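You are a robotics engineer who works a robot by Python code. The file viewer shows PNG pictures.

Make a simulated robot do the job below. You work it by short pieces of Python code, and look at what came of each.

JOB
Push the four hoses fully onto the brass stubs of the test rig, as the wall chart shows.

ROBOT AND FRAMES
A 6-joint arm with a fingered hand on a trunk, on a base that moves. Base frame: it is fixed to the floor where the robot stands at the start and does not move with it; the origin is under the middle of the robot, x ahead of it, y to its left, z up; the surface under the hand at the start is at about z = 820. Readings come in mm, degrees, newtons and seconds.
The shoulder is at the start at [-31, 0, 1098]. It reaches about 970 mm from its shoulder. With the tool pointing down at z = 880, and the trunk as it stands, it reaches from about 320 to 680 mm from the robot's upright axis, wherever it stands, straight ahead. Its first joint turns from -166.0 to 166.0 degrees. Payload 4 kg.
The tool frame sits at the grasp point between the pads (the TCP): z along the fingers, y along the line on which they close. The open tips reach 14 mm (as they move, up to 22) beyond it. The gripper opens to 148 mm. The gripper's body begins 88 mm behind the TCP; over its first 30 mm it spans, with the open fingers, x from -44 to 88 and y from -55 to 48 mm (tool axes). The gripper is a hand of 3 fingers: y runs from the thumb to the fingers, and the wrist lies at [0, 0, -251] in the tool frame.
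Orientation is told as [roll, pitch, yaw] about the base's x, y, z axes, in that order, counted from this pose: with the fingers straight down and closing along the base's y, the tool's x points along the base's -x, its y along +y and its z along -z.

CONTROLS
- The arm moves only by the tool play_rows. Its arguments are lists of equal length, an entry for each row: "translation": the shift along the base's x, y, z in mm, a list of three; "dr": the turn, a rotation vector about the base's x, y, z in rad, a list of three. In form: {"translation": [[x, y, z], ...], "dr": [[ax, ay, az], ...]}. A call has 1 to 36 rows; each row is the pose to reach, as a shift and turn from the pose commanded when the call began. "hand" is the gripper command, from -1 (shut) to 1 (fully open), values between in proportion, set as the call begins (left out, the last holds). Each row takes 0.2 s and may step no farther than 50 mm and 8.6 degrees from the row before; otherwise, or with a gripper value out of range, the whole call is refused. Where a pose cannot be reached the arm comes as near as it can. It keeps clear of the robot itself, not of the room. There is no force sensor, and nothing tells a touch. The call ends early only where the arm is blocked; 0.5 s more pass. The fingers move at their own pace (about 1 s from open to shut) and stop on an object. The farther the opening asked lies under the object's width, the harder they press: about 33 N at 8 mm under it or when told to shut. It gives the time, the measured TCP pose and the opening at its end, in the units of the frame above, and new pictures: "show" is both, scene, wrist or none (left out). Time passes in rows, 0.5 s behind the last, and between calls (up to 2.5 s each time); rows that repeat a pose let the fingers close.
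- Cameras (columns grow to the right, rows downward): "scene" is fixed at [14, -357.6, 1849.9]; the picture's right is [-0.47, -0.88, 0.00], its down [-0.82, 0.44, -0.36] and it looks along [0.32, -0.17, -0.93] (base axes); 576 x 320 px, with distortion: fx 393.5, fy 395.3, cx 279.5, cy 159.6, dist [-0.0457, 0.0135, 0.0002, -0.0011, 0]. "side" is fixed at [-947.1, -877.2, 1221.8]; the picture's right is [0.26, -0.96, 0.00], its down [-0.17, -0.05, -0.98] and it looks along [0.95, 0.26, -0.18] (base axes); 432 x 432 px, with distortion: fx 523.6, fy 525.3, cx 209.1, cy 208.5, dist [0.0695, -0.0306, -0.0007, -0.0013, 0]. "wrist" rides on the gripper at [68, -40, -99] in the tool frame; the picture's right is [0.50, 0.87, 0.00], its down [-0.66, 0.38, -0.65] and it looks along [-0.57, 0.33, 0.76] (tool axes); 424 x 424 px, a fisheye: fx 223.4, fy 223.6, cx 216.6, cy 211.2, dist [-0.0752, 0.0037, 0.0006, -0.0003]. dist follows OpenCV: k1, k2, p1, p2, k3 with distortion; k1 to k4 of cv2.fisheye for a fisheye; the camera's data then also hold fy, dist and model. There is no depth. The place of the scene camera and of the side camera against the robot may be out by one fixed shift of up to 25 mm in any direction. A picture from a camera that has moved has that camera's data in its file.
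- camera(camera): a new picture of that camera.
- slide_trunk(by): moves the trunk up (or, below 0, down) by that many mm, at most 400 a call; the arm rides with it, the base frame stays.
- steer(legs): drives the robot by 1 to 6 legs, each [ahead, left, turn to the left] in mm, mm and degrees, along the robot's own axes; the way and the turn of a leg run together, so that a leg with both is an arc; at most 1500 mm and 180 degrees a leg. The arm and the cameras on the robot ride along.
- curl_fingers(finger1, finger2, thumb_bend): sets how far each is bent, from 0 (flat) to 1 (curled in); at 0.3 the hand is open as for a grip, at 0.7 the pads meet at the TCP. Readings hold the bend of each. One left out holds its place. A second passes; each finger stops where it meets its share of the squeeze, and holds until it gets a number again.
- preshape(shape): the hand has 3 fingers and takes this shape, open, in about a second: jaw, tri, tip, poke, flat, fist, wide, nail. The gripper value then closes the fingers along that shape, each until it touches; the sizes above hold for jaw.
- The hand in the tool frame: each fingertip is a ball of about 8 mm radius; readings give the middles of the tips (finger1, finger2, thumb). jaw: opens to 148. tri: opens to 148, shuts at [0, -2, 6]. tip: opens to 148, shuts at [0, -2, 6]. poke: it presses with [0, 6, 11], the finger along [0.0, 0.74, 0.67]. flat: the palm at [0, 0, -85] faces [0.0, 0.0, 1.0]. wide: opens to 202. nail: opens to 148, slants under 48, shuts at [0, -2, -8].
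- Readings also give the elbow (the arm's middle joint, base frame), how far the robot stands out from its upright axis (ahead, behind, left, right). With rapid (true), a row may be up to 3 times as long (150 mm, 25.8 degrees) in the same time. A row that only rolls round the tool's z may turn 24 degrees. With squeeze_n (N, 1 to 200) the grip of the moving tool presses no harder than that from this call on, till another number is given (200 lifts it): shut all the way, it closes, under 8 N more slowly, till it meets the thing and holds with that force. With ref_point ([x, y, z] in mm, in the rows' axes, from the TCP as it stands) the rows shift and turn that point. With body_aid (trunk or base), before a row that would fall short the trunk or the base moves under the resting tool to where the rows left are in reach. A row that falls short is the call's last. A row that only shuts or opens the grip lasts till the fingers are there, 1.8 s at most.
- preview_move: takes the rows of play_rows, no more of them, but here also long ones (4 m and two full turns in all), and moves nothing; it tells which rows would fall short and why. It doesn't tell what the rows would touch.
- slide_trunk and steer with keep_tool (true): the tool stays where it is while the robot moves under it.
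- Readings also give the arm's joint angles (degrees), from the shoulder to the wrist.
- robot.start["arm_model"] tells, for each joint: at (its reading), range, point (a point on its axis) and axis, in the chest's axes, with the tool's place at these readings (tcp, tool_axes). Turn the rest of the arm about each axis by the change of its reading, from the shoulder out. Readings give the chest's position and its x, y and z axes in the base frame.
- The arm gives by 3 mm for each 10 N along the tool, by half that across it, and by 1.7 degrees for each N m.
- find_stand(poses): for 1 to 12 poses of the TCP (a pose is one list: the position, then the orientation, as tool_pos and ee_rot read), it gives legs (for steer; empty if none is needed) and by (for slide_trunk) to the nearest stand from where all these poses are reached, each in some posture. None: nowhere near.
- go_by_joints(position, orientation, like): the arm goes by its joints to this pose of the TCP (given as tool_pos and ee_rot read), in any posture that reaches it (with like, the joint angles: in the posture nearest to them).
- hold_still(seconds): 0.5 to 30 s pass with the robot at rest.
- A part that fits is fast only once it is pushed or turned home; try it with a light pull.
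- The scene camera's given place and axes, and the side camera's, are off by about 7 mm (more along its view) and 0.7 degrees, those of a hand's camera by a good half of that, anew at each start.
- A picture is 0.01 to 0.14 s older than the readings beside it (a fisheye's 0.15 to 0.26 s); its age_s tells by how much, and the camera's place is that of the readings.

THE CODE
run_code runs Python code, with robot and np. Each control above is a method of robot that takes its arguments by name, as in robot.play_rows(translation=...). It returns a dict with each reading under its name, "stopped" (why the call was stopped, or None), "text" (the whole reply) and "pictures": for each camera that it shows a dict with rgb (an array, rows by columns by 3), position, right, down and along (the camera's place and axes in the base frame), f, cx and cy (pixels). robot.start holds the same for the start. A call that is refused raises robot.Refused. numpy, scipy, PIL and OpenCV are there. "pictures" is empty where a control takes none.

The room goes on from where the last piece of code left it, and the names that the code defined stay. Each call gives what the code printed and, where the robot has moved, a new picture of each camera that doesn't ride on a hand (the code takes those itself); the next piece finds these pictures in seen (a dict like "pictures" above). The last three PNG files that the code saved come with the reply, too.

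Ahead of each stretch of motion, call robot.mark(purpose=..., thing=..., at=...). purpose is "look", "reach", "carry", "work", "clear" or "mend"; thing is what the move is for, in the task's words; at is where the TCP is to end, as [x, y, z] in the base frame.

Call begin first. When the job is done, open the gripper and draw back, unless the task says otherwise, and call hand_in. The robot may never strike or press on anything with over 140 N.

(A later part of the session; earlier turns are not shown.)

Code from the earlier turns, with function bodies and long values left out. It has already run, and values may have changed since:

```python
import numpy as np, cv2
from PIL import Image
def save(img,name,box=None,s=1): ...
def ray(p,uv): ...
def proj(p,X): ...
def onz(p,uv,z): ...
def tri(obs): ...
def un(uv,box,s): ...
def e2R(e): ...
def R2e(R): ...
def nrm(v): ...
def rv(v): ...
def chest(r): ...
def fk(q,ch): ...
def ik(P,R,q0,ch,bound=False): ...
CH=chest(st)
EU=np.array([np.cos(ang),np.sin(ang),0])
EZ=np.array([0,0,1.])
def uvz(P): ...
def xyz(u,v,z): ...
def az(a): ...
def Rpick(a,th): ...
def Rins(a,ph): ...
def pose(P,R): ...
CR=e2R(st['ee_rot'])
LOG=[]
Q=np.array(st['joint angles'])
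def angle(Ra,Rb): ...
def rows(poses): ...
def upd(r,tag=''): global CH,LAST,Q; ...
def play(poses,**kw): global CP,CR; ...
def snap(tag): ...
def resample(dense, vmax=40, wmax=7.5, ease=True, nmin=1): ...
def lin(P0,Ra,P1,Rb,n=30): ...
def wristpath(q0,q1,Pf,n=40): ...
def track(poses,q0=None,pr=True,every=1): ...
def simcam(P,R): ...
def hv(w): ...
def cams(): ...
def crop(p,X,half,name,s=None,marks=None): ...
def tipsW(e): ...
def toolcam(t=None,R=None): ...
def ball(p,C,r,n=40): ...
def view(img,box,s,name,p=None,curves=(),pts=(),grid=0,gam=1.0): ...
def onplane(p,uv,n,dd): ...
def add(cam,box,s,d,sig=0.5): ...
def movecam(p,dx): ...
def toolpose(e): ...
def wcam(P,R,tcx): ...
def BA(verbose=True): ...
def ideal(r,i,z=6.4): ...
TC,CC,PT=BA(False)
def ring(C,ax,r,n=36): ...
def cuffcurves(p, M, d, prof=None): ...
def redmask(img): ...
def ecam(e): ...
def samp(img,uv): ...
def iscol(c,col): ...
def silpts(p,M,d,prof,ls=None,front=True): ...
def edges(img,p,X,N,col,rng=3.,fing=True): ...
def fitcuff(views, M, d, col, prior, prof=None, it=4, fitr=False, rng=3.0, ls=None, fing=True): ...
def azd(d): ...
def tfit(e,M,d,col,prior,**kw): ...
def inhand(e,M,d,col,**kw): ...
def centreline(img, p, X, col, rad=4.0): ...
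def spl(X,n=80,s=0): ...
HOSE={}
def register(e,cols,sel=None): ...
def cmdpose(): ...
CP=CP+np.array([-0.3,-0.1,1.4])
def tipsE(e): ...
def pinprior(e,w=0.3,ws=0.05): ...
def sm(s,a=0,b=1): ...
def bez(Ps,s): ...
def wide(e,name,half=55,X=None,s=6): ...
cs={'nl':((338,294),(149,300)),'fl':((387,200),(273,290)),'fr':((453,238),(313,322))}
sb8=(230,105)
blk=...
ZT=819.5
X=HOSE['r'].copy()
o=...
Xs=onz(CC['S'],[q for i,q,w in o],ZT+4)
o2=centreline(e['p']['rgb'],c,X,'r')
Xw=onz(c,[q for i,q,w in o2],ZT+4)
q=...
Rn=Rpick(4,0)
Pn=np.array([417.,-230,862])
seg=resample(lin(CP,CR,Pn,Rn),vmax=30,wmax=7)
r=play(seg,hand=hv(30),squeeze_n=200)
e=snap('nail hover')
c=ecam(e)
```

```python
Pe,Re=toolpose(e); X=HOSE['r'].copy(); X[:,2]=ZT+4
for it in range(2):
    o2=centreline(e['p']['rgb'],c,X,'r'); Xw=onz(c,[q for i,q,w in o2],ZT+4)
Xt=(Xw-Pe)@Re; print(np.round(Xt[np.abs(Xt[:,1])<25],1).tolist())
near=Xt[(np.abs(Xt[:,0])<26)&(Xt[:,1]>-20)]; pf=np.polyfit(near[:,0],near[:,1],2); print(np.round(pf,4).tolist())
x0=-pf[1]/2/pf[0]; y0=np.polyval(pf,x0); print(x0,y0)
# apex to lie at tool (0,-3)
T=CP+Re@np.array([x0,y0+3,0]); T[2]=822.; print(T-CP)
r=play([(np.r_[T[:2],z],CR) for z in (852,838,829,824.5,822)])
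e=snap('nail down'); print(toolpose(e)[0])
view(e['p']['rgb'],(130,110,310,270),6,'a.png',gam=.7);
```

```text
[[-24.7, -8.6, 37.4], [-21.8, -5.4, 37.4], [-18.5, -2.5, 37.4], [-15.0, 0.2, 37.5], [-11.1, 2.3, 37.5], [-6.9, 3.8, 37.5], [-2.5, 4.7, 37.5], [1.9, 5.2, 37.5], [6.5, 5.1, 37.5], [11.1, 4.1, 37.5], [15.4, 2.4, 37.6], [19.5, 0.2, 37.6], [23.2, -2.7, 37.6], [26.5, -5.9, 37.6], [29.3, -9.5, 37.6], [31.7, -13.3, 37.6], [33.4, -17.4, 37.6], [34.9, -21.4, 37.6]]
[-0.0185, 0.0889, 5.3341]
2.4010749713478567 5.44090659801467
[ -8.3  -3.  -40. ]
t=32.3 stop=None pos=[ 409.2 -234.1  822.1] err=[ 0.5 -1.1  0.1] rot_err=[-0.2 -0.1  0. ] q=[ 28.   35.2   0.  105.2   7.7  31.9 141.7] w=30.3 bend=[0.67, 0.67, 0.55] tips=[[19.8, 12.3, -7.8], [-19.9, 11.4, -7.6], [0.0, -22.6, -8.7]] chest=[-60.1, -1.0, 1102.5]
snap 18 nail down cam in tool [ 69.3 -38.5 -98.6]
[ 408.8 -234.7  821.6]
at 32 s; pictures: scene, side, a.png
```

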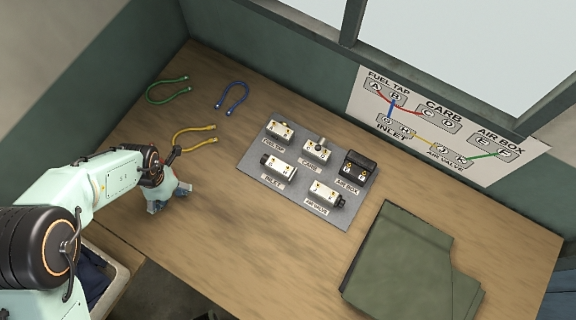

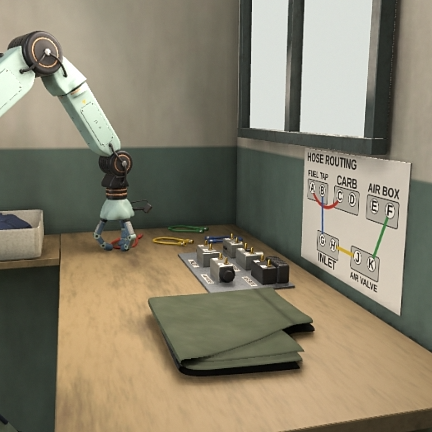

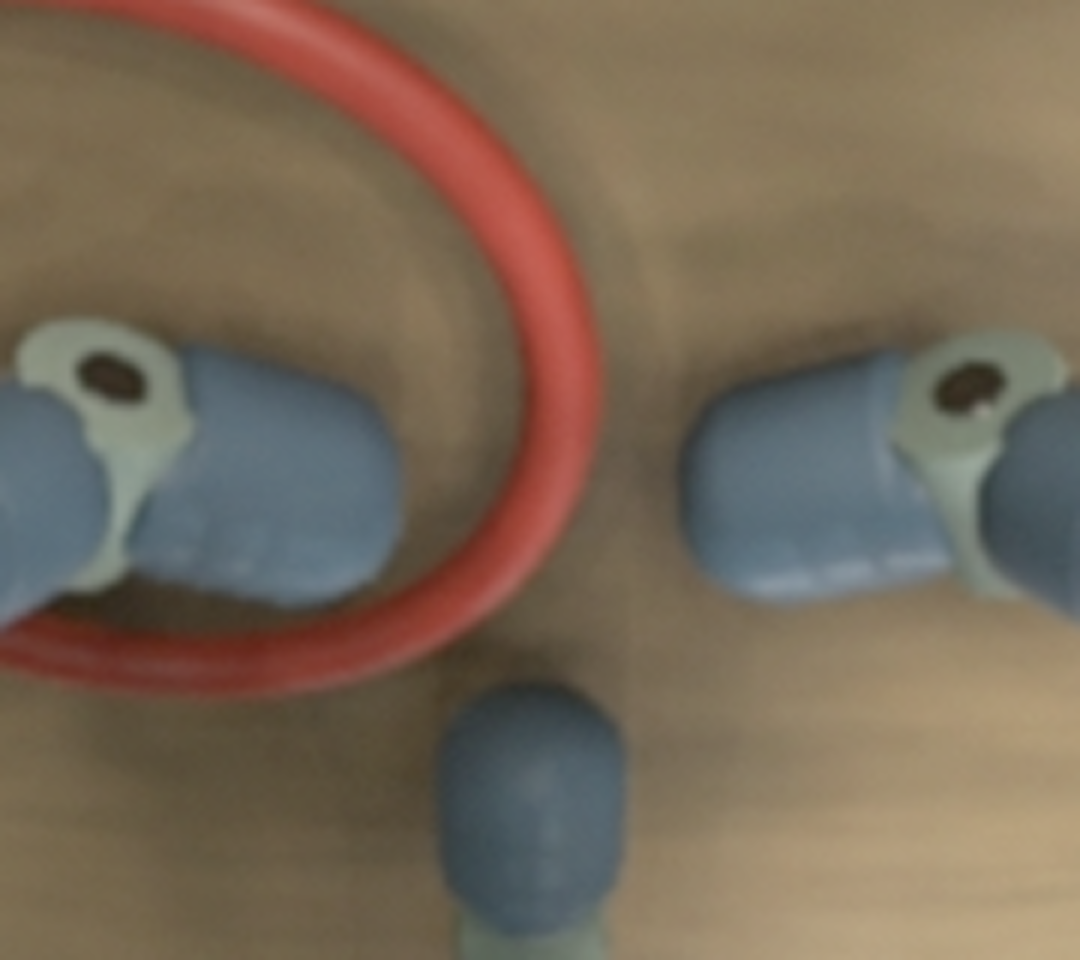

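```python
r=play([(CP+[0,0,-1.5],CR)])
r=play([(CP,CR)],hand=-1,squeeze_n=5)
e=snap('nail shut'); a=view(e['p']['rgb'],(130,110,310,270),4,None,gam=.7)
robot.mark(purpose='carry',thing='red hose',at=[float(x) for x in xyz(-365,480,845)])
r=play([(CP+[0,0,z],CR) for z in (6,14,22,30,38)])
e=snap('nail lift'); e['S'],e['D']=cams(); b=view(e['p']['rgb'],(130,110,310,270),4,None,gam=.7)
Image.fromarray(np.hstack([a,b])).save('a.png'); wide(e,'b.png',40,s=9)
save(e['p']['rgb'],'c.png',None,2)
```

```text
t=32.8 stop=None pos=[ 409.  -232.3  821. ] err=[0.3 0.7 0.5] rot_err=[-0.2 -0.   0. ] q=[ 27.9  35.4   0.  105.2   7.7  31.7 141.9] w=30.3 bend=[0.67, 0.67, 0.55] tips=[[19.8, 12.3, -7.8], [-19.9, 11.4, -7.6], [0.0, -22.6, -8.7]] chest=[-60.1, -1.0, 1102.5]
t=34.3 stop=None pos=[ 408.7 -232.   821.6] err=[-0.   1.   1.1] rot_err=[-0.2 -0.1  0. ] q=[ 27.9  35.2   0.  105.2   7.6  31.8 141.9] w=2.1 bend=[0.72, 0.73, 0.62] tips=[[10.2, 5.7, -6.6], [-8.6, 5.3, -6.3], [0.1, -11.4, -6.4]] chest=[-60.3, -0.8, 1102.5]
snap 19 nail shut cam in tool [  69.3  -40.1 -100. ]
t=35.7 stop=None pos=[ 409.1 -234.6  858.8] err=[ 0.4 -1.6  0.3] rot_err=[-0.2 -0.1  0. ] q=[ 28.5  30.9   0.  105.4   7.   35.9 142.1] w=2.5 bend=[0.73, 0.73, 0.62] tips=[[9.8, 5.6, -6.7], [-9.0, 5.0, -7.1], [0.1, -11.4, -6.4]] chest=[-60.1, -1.0, 1102.5]
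snap 20 nail lift cam in tool [ 69.  -38.8 -99.6]
S box (127, 151) s 9
D box (78, 199) s 9
at 36 s; pictures: scene, side, a.png, b.png, c.png
```

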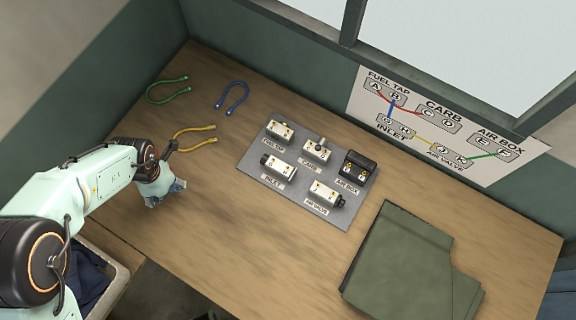

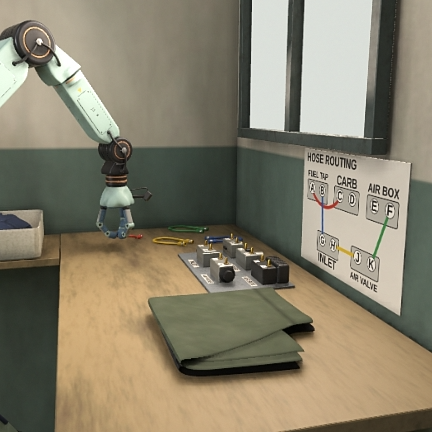

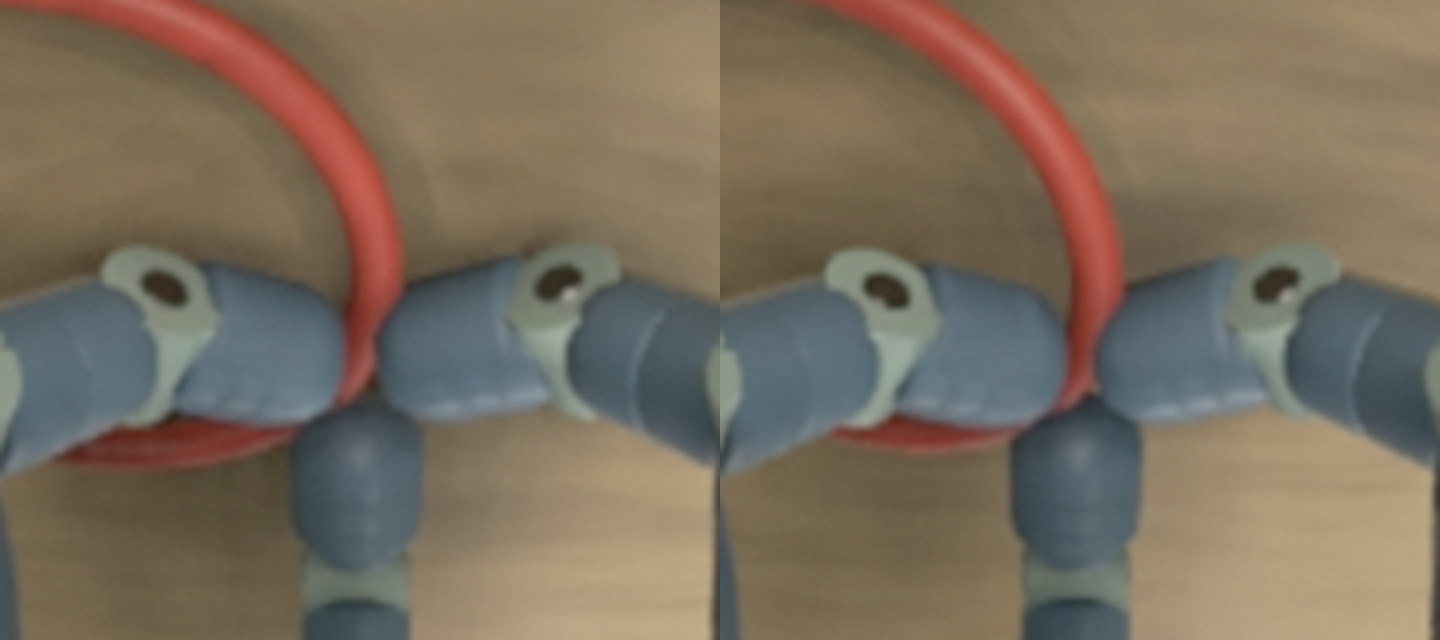

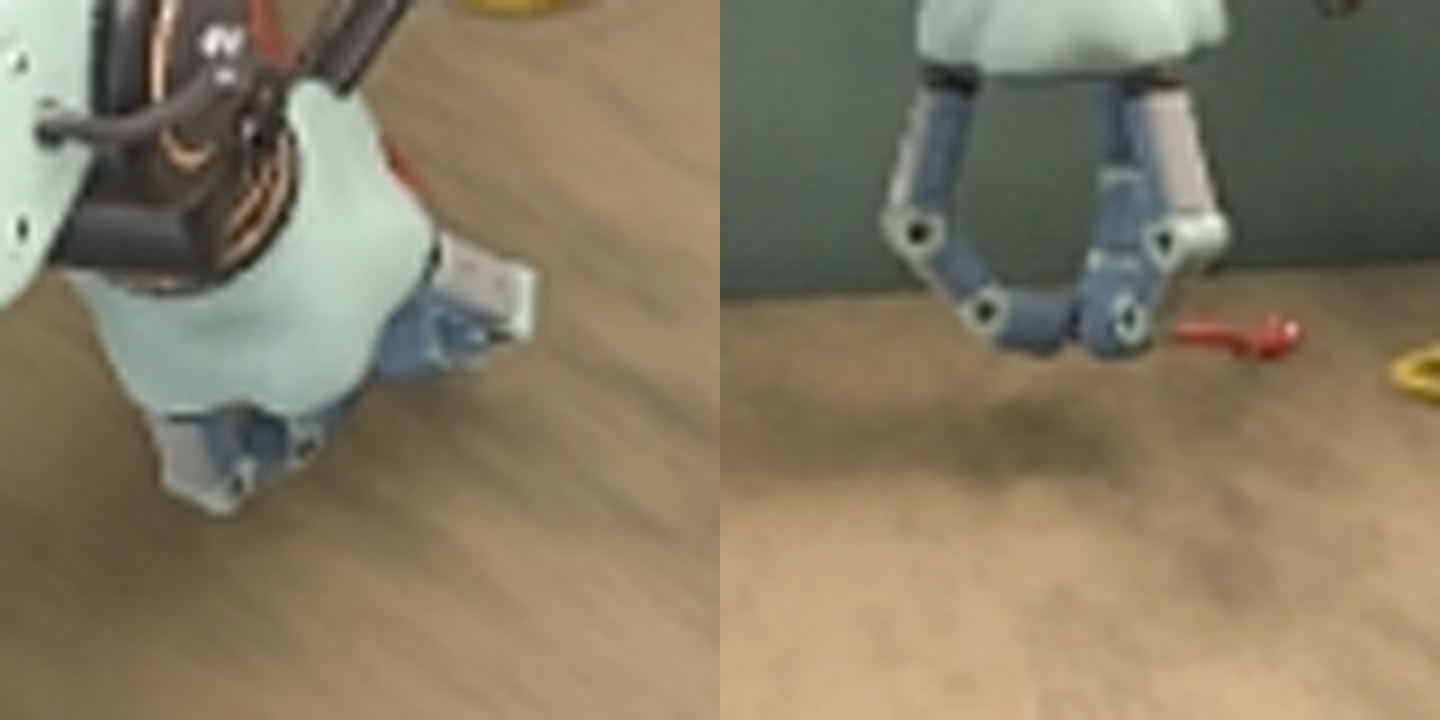

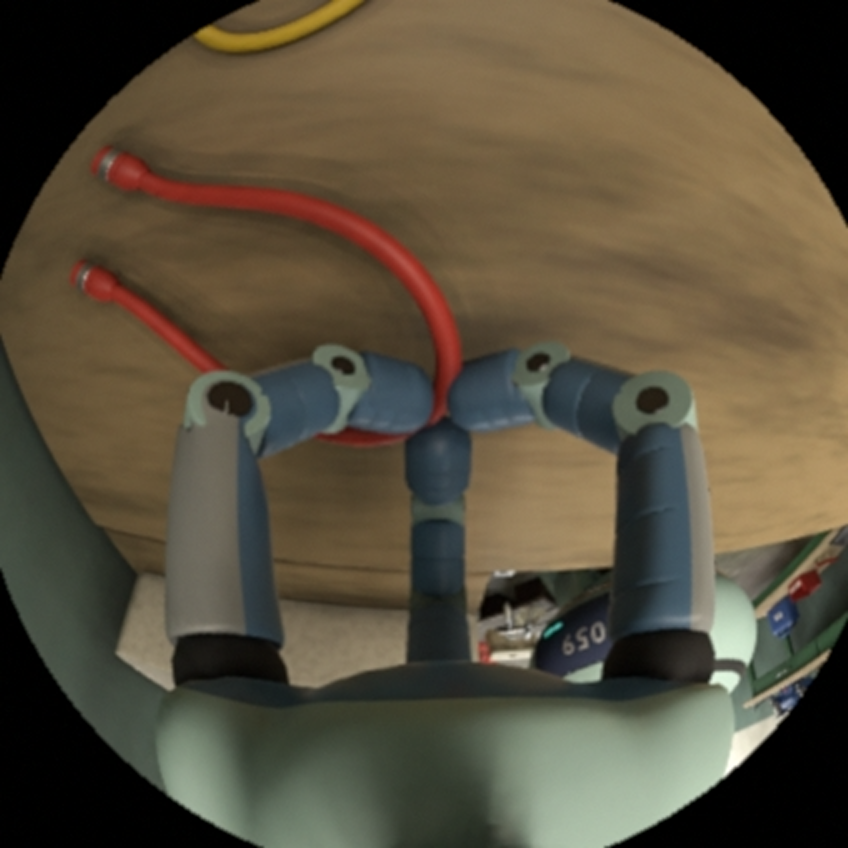

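```python
P0=CP.copy(); Ra=CR.copy(); P1=xyz(-372,475,866)
dense=[(bez([P0,P0-az(10)*120+[0,0,25],xyz(-100,475,890),xyz(-250,475,880),P1],s),Rpick(4+27.1*sm(s,0,.6),0)) for s in np.linspace(0,1,50)]
seg=resample(dense,vmax=36); print(len(seg)); track(seg,every=5)
r=play(seg)
e=snap('over cloth'); e['S'],e['D']=cams()
wide(e,'b.png',55,X=xyz(-300,475,845),s=7)
save(e['p']['rgb'],'c.png',None,2.5)
```

```text
19
0 tcp [218.  406.9 860.9] z [  0.   0. -10.] q [ 29.2  29.6   0.  107.5   7.5  35.4 140.8] e 0.0 wrist [ 218.1  406.9 1111.6] elb [ 120.   197.8 1371.5]
5 tcp [ 51.9 415.9 879. ] z [  0.   0. -10.] q [ 49.4  24.5   0.  117.5  12.5  32.8 102.5] e 0.0 wrist [  52.   415.9 1129.7] elb [  46.4  197.3 1399.9]
10 tcp [-121.8  452.5  882.1] z [  0.   0. -10.] q [ 71.2  31.    0.  109.5  13.9  37.5  67.1] e 0.0 wrist [-121.8  452.5 1132.8] elb [ -35.7  228.7 1384.5]
15 tcp [-297.8  473.9  873.4] z [  0.   0. -10.] q [88.4 43.7  0.  90.9 12.4 45.8 51.8] e 0.0 wrist [-297.8  473.9 1124.1] elb [-135.   253.6 1338.2]
18 tcp [-372.  475.  866.] z [  0.   0. -10.] q [94.3 50.5  0.  80.3 11.5 50.5 47.2] e 0.0 wrist [-372.   475.  1116.7] elb [-180.1  257.  1307.9]
t=39.9 stop=None pos=[ -73.2 -598.3  866.4] err=[-0.   0.6  0.4] rot_err=[-0.  -0.1 -0.1] q=[94.3 50.7  0.  79.9 11.6 50.8 47.3] w=2.6 bend=[0.73, 0.73, 0.62] tips=[[9.8, 5.6, -6.7], [-9.0, 5.0, -7.1], [0.1, -11.4, -6.4]] chest=[-60.1, -1.0, 1102.5]
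snap 21 over cloth cam in tool [ 69.6 -39.2 -98. ]
S box (304, 210) s 7
D box (125, 245) s 7
at 40 s; pictures: scene, side, b.png, c.png
```

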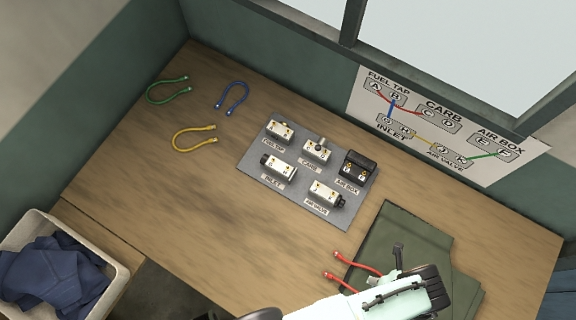

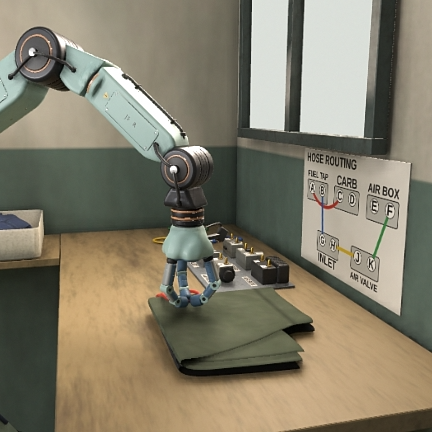

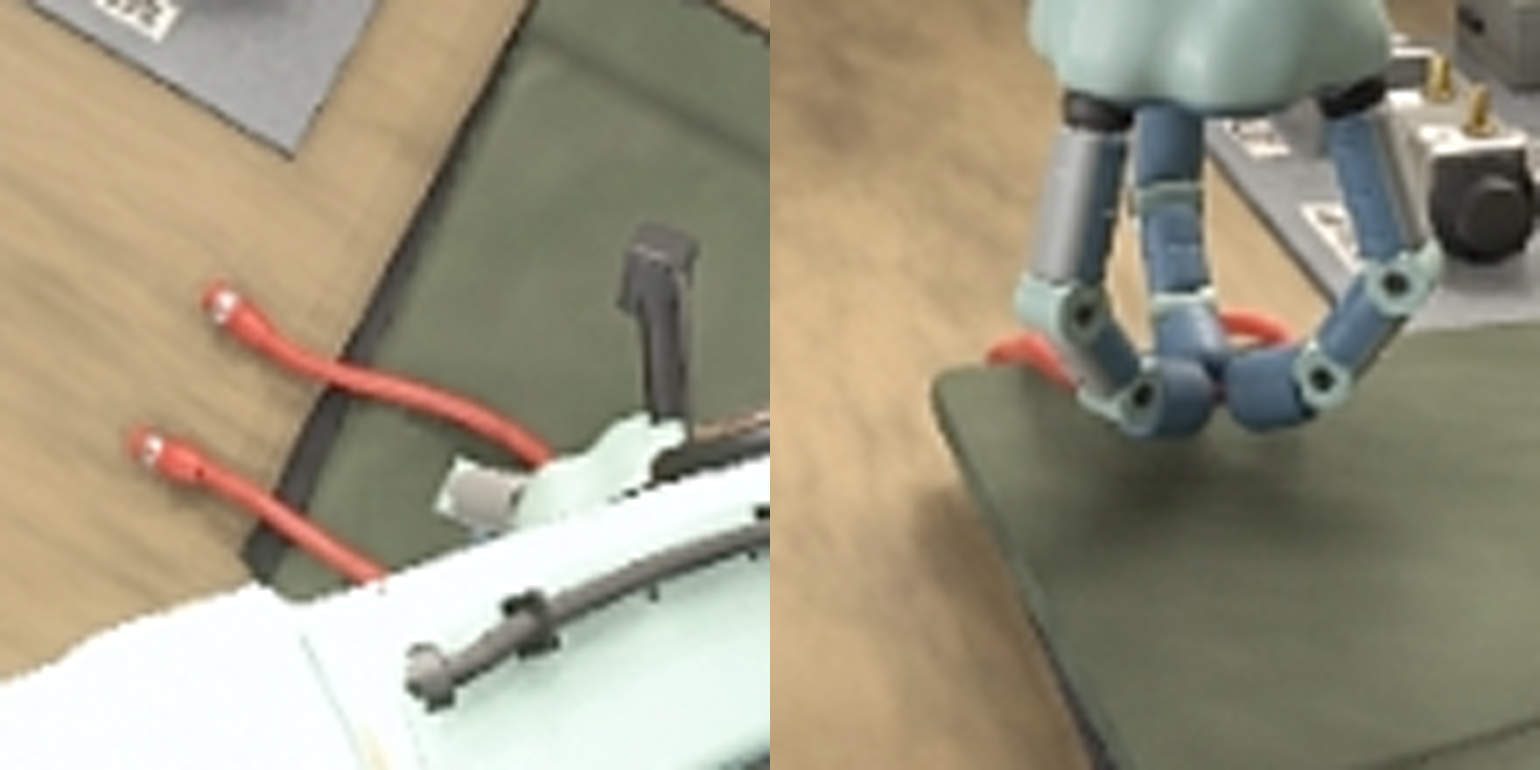

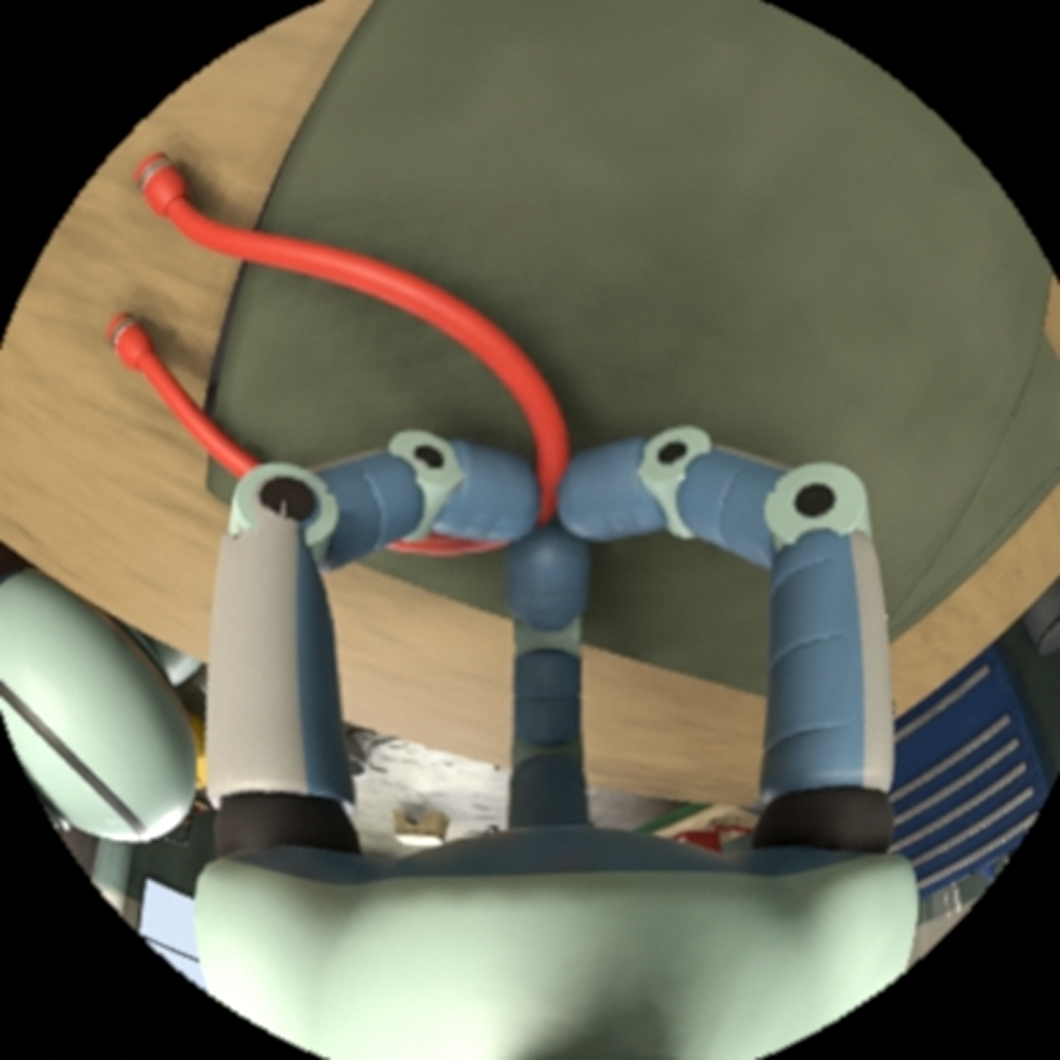

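```python
c=ecam(e)
def S_(uv): return un(uv,(304,210),7)
def W_(uv): return un(uv,(0,0),2.5)
for nm,a,b in [('r2 mouth',(212,292),(152,168)),('r2 back',(268,340),(177,204)),('r1 mouth',(138,438),(121,324)),('r1 back',(203,475),(141,362))]:
    X,er=tri([(CC['S'],S_(a)),(c,W_(b))]); print(nm,uvz(X),er)
view(e['p']['rgb'],(30,45,130,195),8,'a.png',gam=.8);
```

```text
r2 mouth [-218.2  502.9  822. ] [array([0. , 1.2]), array([-0.4, -3. ])]
r2 back [-242.6  497.   833.8] [array([0.1, 0.9]), array([-0.7, -2.5])]
r1 mouth [-220.6  444.9  822. ] [array([0.3, 1.2]), array([-1.3, -2.6])]
r1 back [-244.7  444.7  837.6] [array([0.3, 0.8]), array([-1. , -1.7])]
at 40 s; pictures: a.png
```

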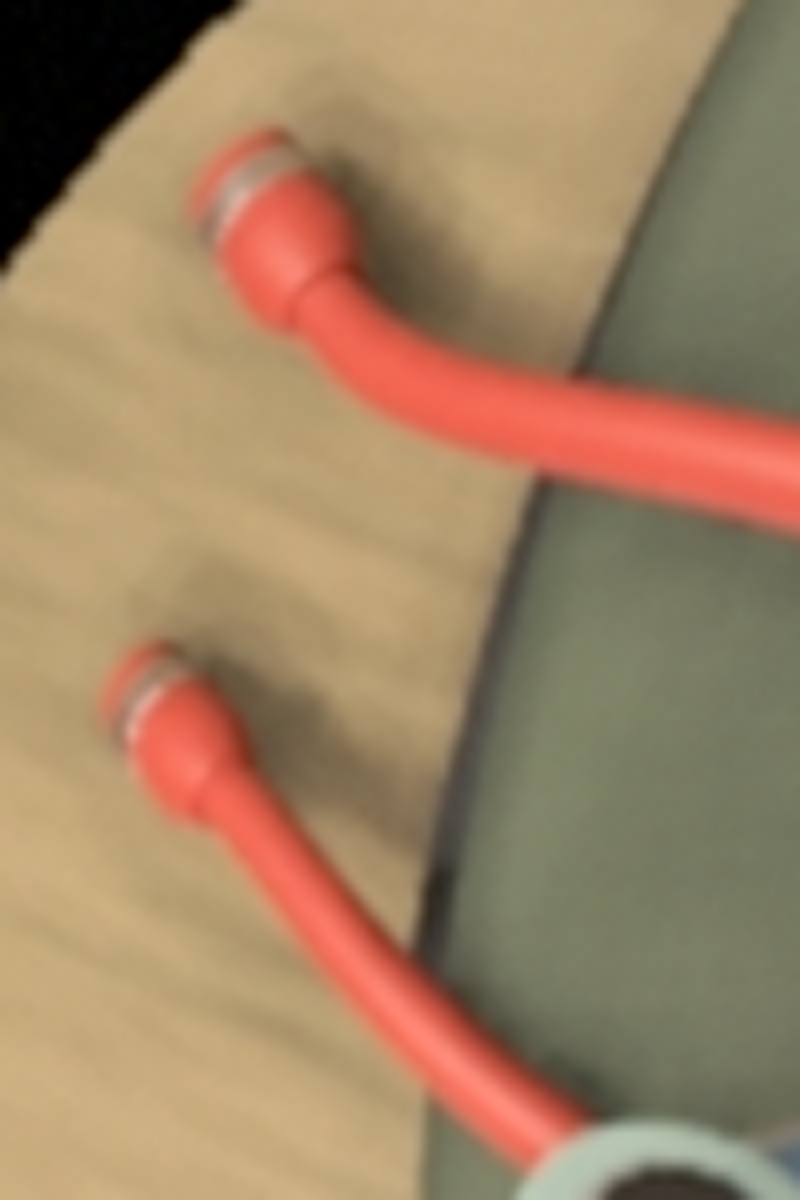

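```python
r=play([(xyz(-376,475,858),CR),(xyz(-379,475,851),CR),(xyz(-379,475,849),CR)])
e=snap('on cloth'); e['S'],e['D']=cams(); print(toolpose(e)[0])
wide(e,'b.png',55,X=xyz(-300,475,845),s=7)
view(e['p']['rgb'],(20,45,260,245),5,'a.png',gam=.8);
```

```text
t=40.9 stop=None pos=[ -77.8 -603.3  852.8] err=[ 1.4 -0.8  3.8] rot_err=[-0.2 -0.1 -0.1] q=[94.5 52.6  0.  78.9 11.6 49.8 46.9] w=2.8 bend=[0.73, 0.73, 0.62] tips=[[9.8, 5.6, -6.7], [-9.0, 5.0, -7.1], [0.1, -11.4, -6.4]] chest=[-59.1, 0.3, 1102.4]
snap 22 on cloth cam in tool [ 68.1 -39.1 -99. ]
[ -77.7 -603.   852.3]
S box (304, 210) s 7
D box (125, 245) s 7
at 41 s; pictures: scene, side, b.png, a.png
```

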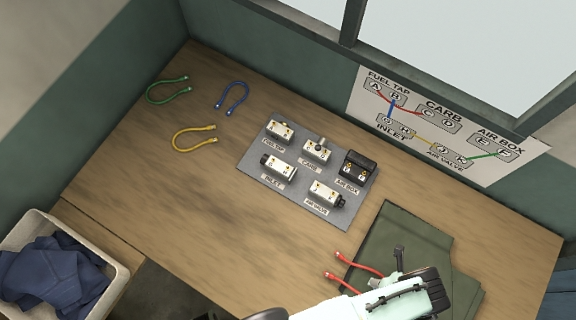

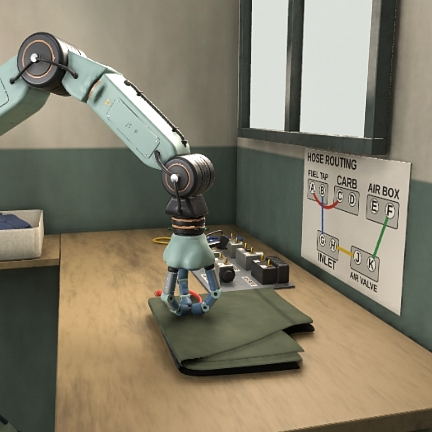

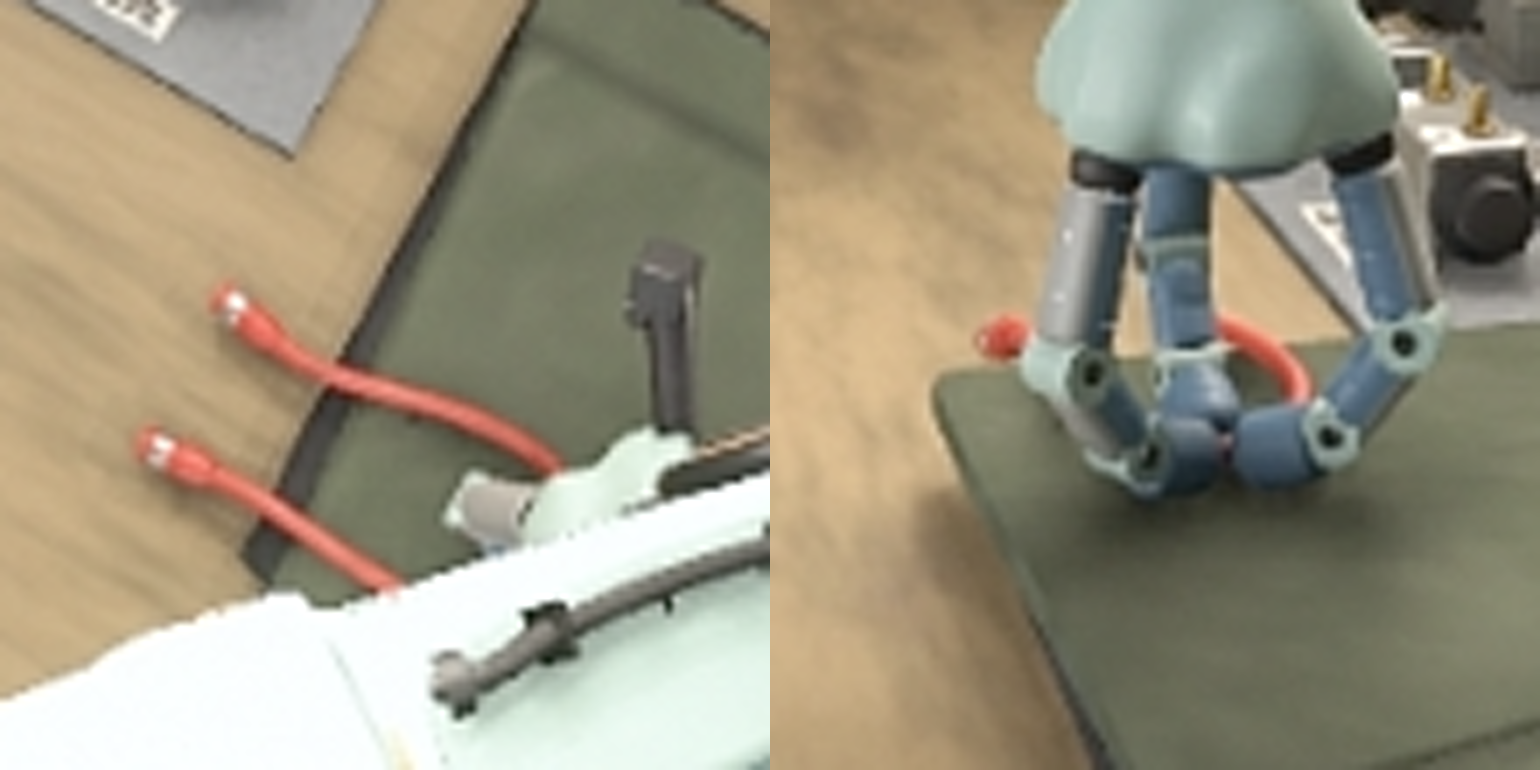

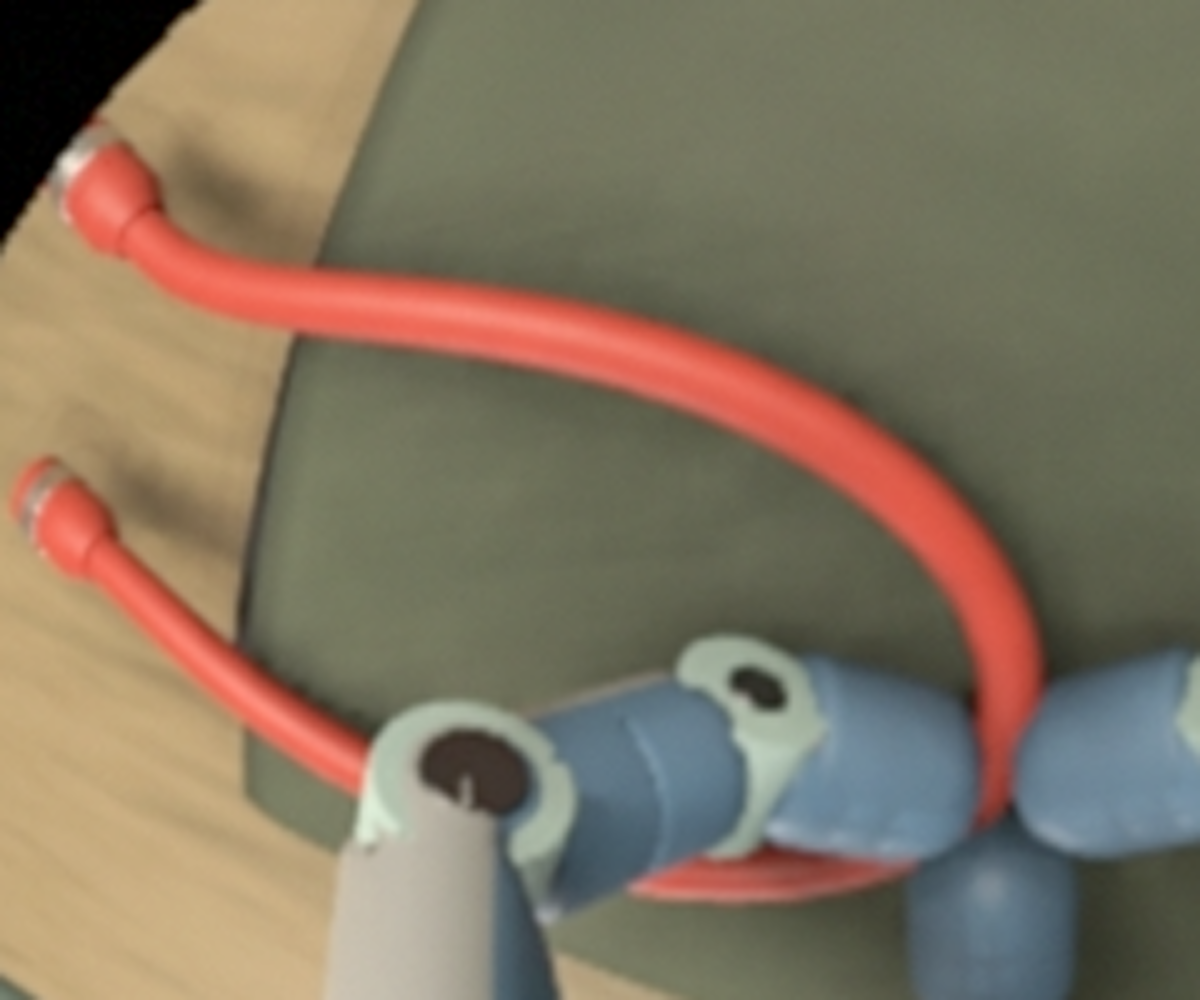

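```python
robot.mark(purpose='clear',thing='red hose',at=[float(x) for x in xyz(-365,470,905)])
Pc=CP+[0,0,4]
r=play([(Pc,CR)]*3,hand=hv(36),squeeze_n=200)
r=play([(Pc+[0,0,12],CR),(xyz(-376,472,890),CR),(xyz(-365,470,905),CR)])
r=robot.preshape(shape='tri'); upd(r)
e=snap('released'); e['S'],e['D']=cams()
wide(e,'b.png',45,X=xyz(-280,475,845),s=9)
save(e['p']['rgb'],'c.png',None,2.5)
```

```text
t=42.1 stop=None pos=[ -79.9 -602.3  853.7] err=[-0.7  0.2  0.7] rot_err=[-0.1 -0.1 -0.1] q=[94.7 52.6  0.  78.8 11.6 49.9 46.8] w=43.0 bend=[0.65, 0.65, 0.52] tips=[[22.4, 12.8, -7.9], [-22.3, 13.0, -7.7], [-0.1, -25.7, -8.1]] chest=[-60.2, -1.1, 1103.7]
t=43.2 stop=None pos=[ -67.6 -592.4  907. ] err=[ 2.2 -1.4  2. ] rot_err=[-0.1  0.  -0.1] q=[94.3 46.1  0.  81.2 11.  53.8 48.1] w=34.7 bend=[0.65, 0.64, 0.53] tips=[[22.4, 12.8, -7.9], [-23.2, 13.0, -8.0], [-0.1, -25.7, -8.1]] chest=[-60.2, -1.1, 1103.8]
t=44.1 stop=None pos=[ -67.7 -592.3  906.6] err=[ 2.1 -1.3  1.6] rot_err=[ 0.   0.  -0.1] q=[94.3 46.2  0.  81.1 11.  53.9 48.1] w=143.0 bend=[0.32, 0.31, 0.32] tips=[[68.4, 38.8, 7.8], [-68.6, 39.6, 7.6], [-0.6, -80.2, 6.9]] chest=[-60.2, -1.1, 1103.8]
snap 23 released cam in tool [ 69.5 -39.  -98.3]
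S box (307, 230) s 9
D box (133, 252) s 9
at 44 s; pictures: scene, side, b.png, c.png
```

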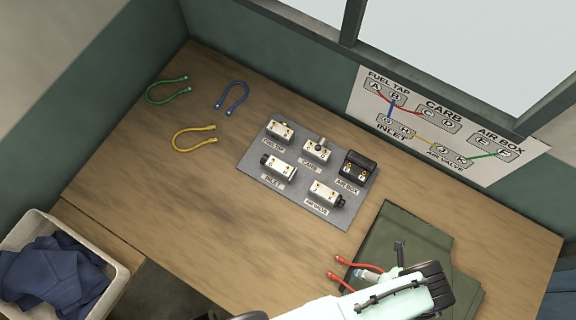

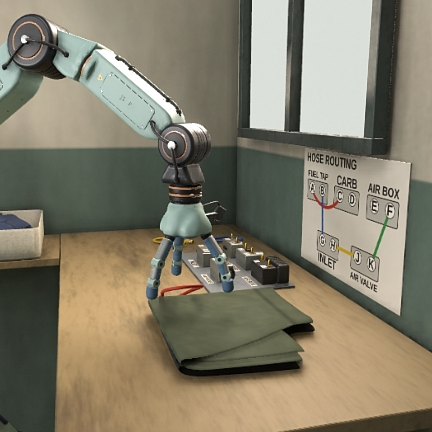

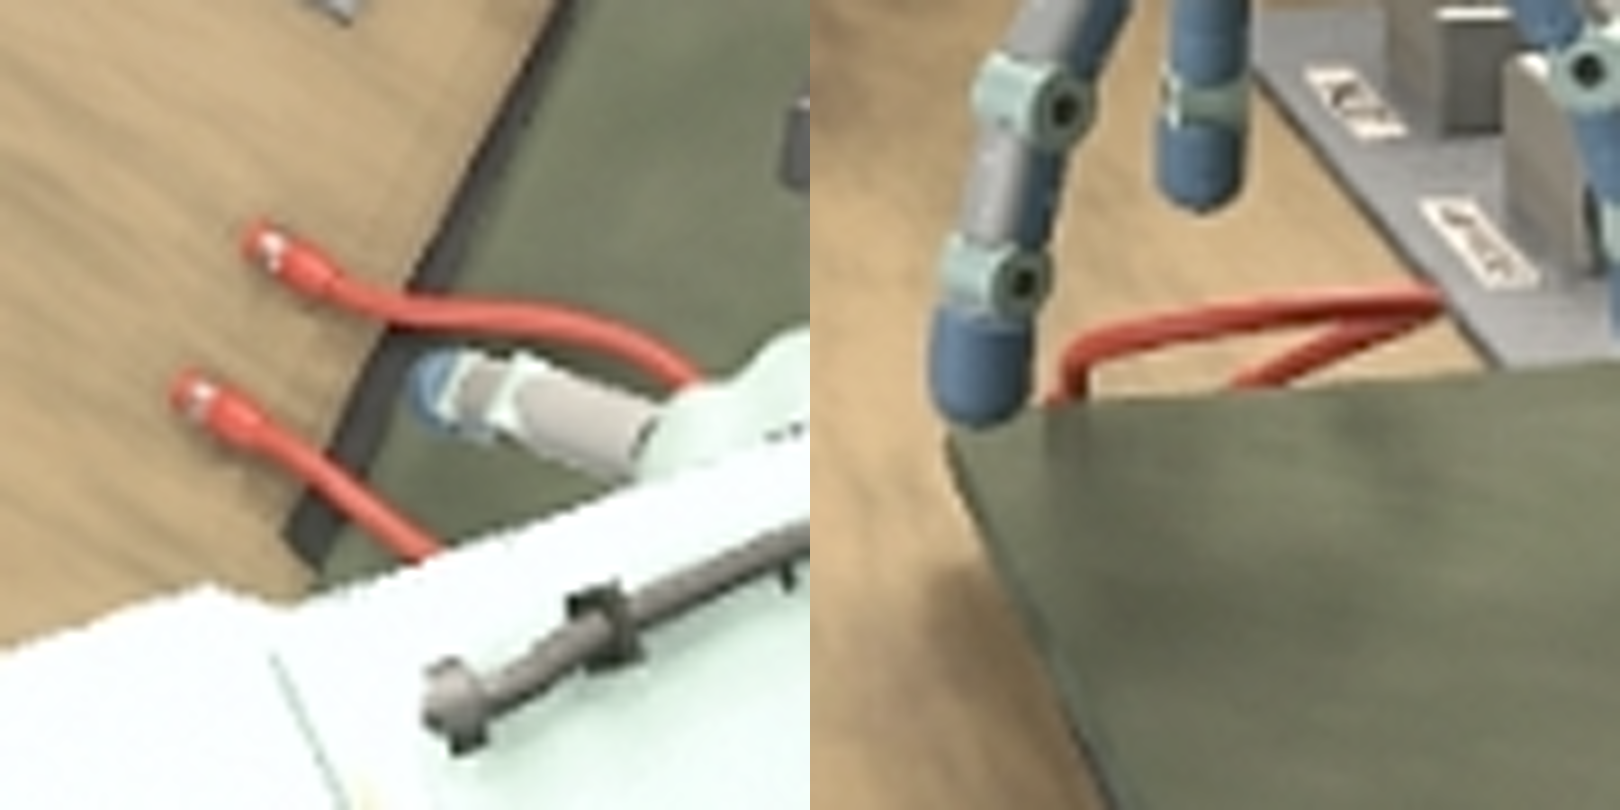

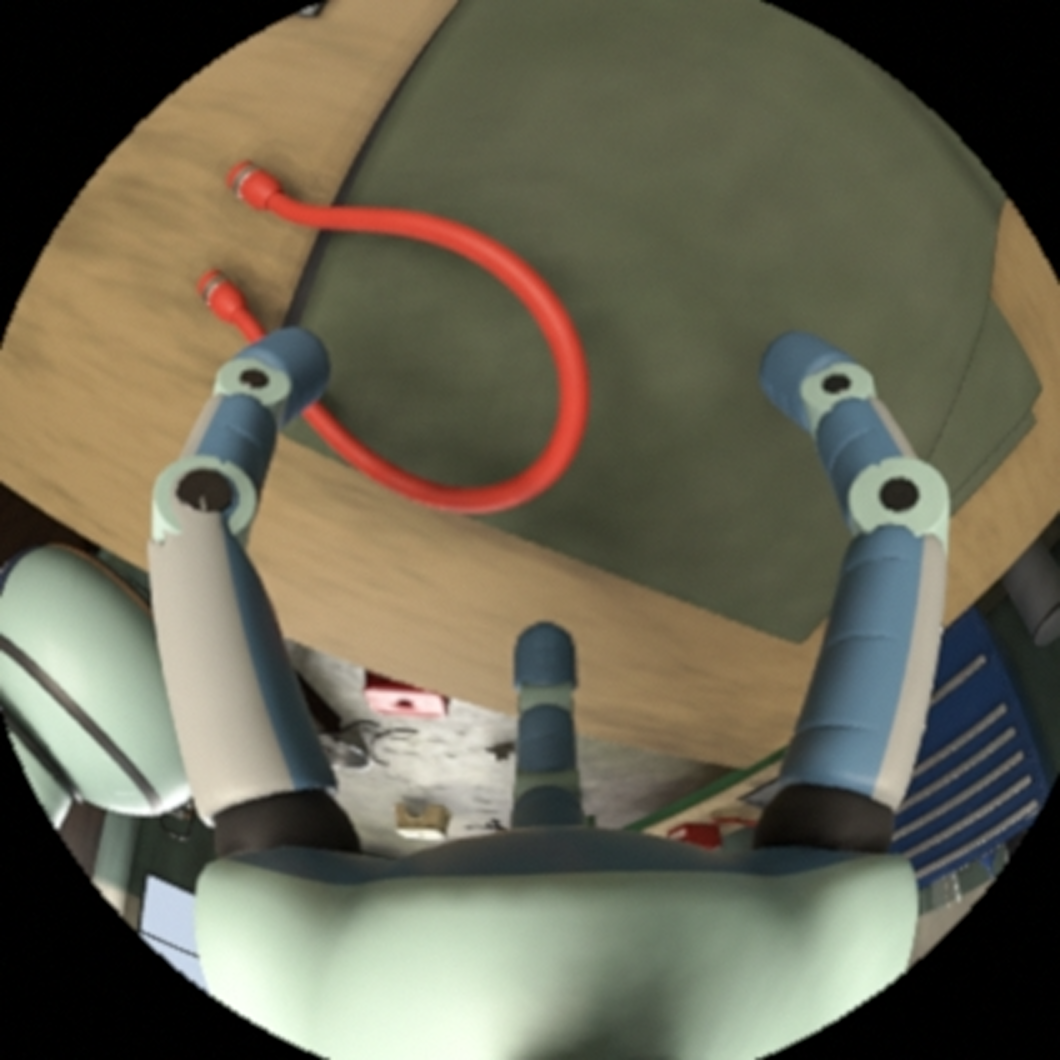

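```python
c=ecam(e)
def S_(uv): return un(uv,(307,230),9)
res={}
for nm,a,b in [('r2 mouth',(252,232),(241,176)),('r2 back',(333,283),(270,200)),('r1 mouth',(181,383),(209,281)),('r1 back',(257,435),(236,314))]:
    X,er=tri([(CC['S'],S_(a)),(c,W_(b))]); print(nm,uvz(X),er); res[nm]=X
for k in ('r1','r2'):
    M=res[k+' mouth']; d=nrm(M-res[k+' back'])
    M,d,E=fitcuff([(e['p']['rgb'],c)],M,d,'r',lambda M_,d_:[(M_[2]-(ZT+6.3*np.hypot(d_[0],d_[1])))/.3,(azd(d_)-azd(d))/3,(d_[2]-d[2])/.1],fing=False)
    print(k,uvz(M),'az',azd(d),'slope',np.degrees(np.arcsin(-d[2]))); res[k]=(M,d)
view(e['p']['rgb'],(65,50,145,150),11,'a.png',c,cuffcurves(c,*res['r1'])+cuffcurves(c,*res['r2']),gam=.8)
X,er=tri([(CC['D'],un((1270-810,308),(133,252),9)),(c,W_((570,420)))]); print('apex',uvz(X),er)
```

```text
r2 mouth [-225.5  494.6  820.8] [array([0.2, 1.6]), array([-0.9, -3.4])]
r2 back [-249.6  492.5  836.8] [array([0.3, 1. ]), array([-0.9, -2.3])]
r1 mouth [-228.   449.3  822.4] [array([0.4, 1.3]), array([-1.3, -2.4])]
r1 back [-251.1  447.   835.8] [array([0.4, 0.9]), array([-1.2, -1.9])]
fit: edges [25] rms 0.13 px r 6.30
r1 [-232.1  448.2  825.1] az 25.767440307047117 slope 26.572937882426015
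fit: edges [24] rms 0.26 px r 6.30
r2 [-229.9  493.3  824.9] az 27.33212600529639 slope 30.453174311436047
apex [-360.4  478.2  891.5] [array([4.7, 1.6]), array([-10.8,  10.2])]
at 44 s; pictures: a.png
```

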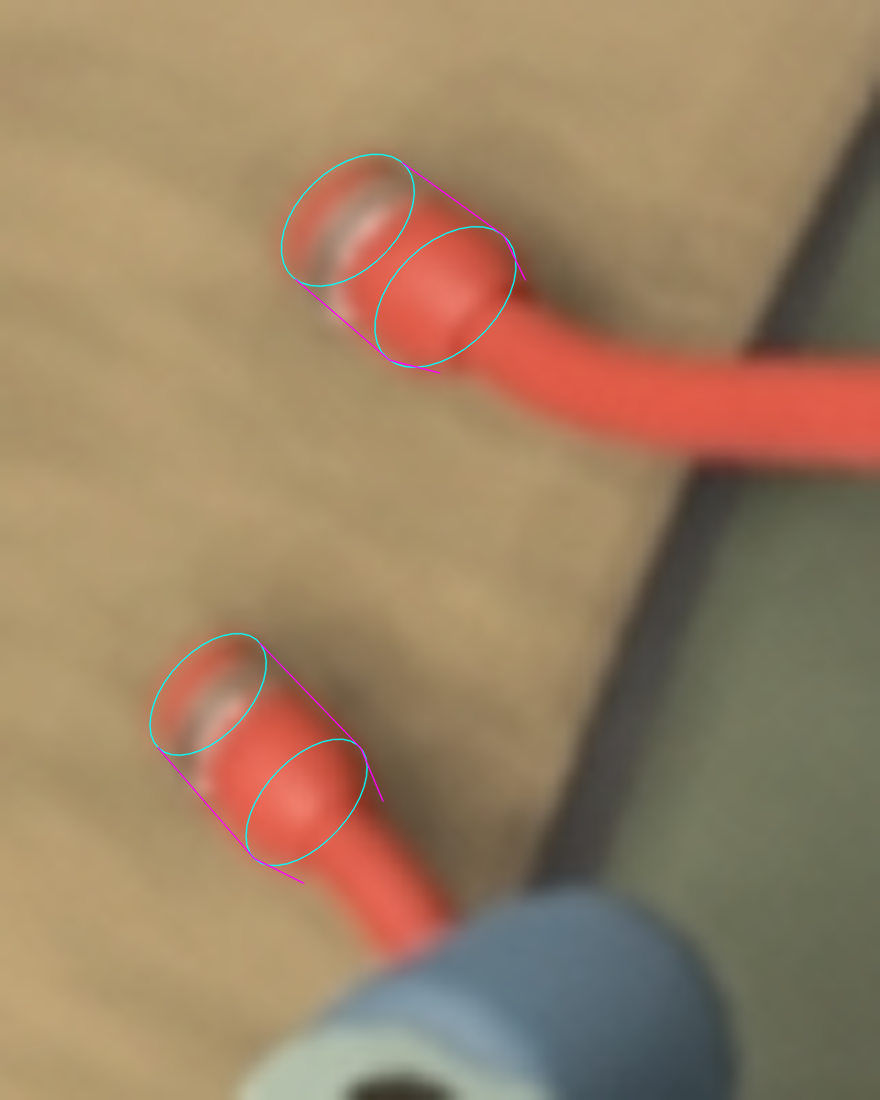

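```python
def dvec(a,slope): return az(a)*np.cos(np.radians(slope))-EZ*np.sin(np.radians(slope))
def grasp_pose(M,d,R,back=19.,beyond=2.,r=16.3):
    dt=R.T@d; n=nrm(np.cross([1,0,0],dt)); n=n*np.sign(n[1])   # tool frame, away from the thumb
    mid=np.array([0,r/2,6.4]); Mt=mid-n*beyond+dt*back
    return M-R@Mt
M,d=res['r1']; d=dvec(26,29)
Rg=Rpick(26,23); Pg=grasp_pose(M,d,Rg); print(uvz(Pg))
robot.mark(purpose='reach',thing='red hose',at=[float(x) for x in Pg])
Pa=Pg+np.array([0,0,30])-Rg[:,2]*5
P0=CP.copy(); Ra=CR.copy(); L=lin(P0,Ra,Pa,Rg)
dense=[(bez([P0,P0+EU*60+[0,0,15],Pa+[0,0,40],Pa],s),L[i][1]) for i,s in enumerate(np.linspace(0,1,30))]
seg=resample(dense,vmax=25); track(seg,every=3)
r=play(seg,hand=hv(28),squeeze_n=200)
e=snap('pre r1'); e['S'],e['D']=cams(); c=ecam(e)
view(e['p']['rgb'],(150,100,330,270),6,'a.png',c,cuffcurves(c,*res['r1'])+cuffcurves(c,*res['r2']),gam=.8)
save(e['p']['rgb'],'c.png',None,2.5)
```

```text
[-244.7  447.1  841.6]
0 tcp [-357.3  469.9  906.8] z [  0.2   0.  -10. ] q [94.4 45.6  0.  82.5 12.  53.8 47.4] e 0.0 wrist [-361.6  469.7 1157.5] elb [-166.   243.4 1334.8]
3 tcp [-296.   461.6  912.8] z [ 1.6  0.1 -9.9] q [93.  42.1  0.  88.4 20.4 56.7 45.2] e 0.0 wrist [-337.   459.  1160.1] elb [-149.9  236.4 1350.7]
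6 tcp [-247.5  447.2  884.1] z [ 3.6  0.3 -9.3] q [93.6 44.3  0.  93.  32.  59.3 38.6] e 0.0 wrist [-338.5  439.4 1117.5] elb [-159.1  241.8 1340.4]
7 tcp [-246.6  446.9  876.2] z [ 3.9  0.3 -9.2] q [94.  45.7  0.  92.5 33.3 59.9 37.5] e 0.0 wrist [-344.2  438.2 1107. ] elb [-164.9  244.9 1333.7]
t=46.2 stop=None pos=[  20.1 -509.1  876.8] err=[0.4 0.9 0.6] rot_err=[-0.1  0.3 -0.3] q=[93.9 45.4  0.  92.7 33.3 59.7 37.9] w=31.1 bend=[0.62, 0.62, 0.61] tips=[[20.3, 11.9, 6.9], [-18.9, 10.9, 6.1], [-0.3, -24.2, 6.2]] chest=[-60.1, -1.0, 1103.8]
snap 24 pre r1 cam in tool [ 67.8 -39.3 -99.7]
at 46 s; pictures: scene, side, a.png, c.png
```

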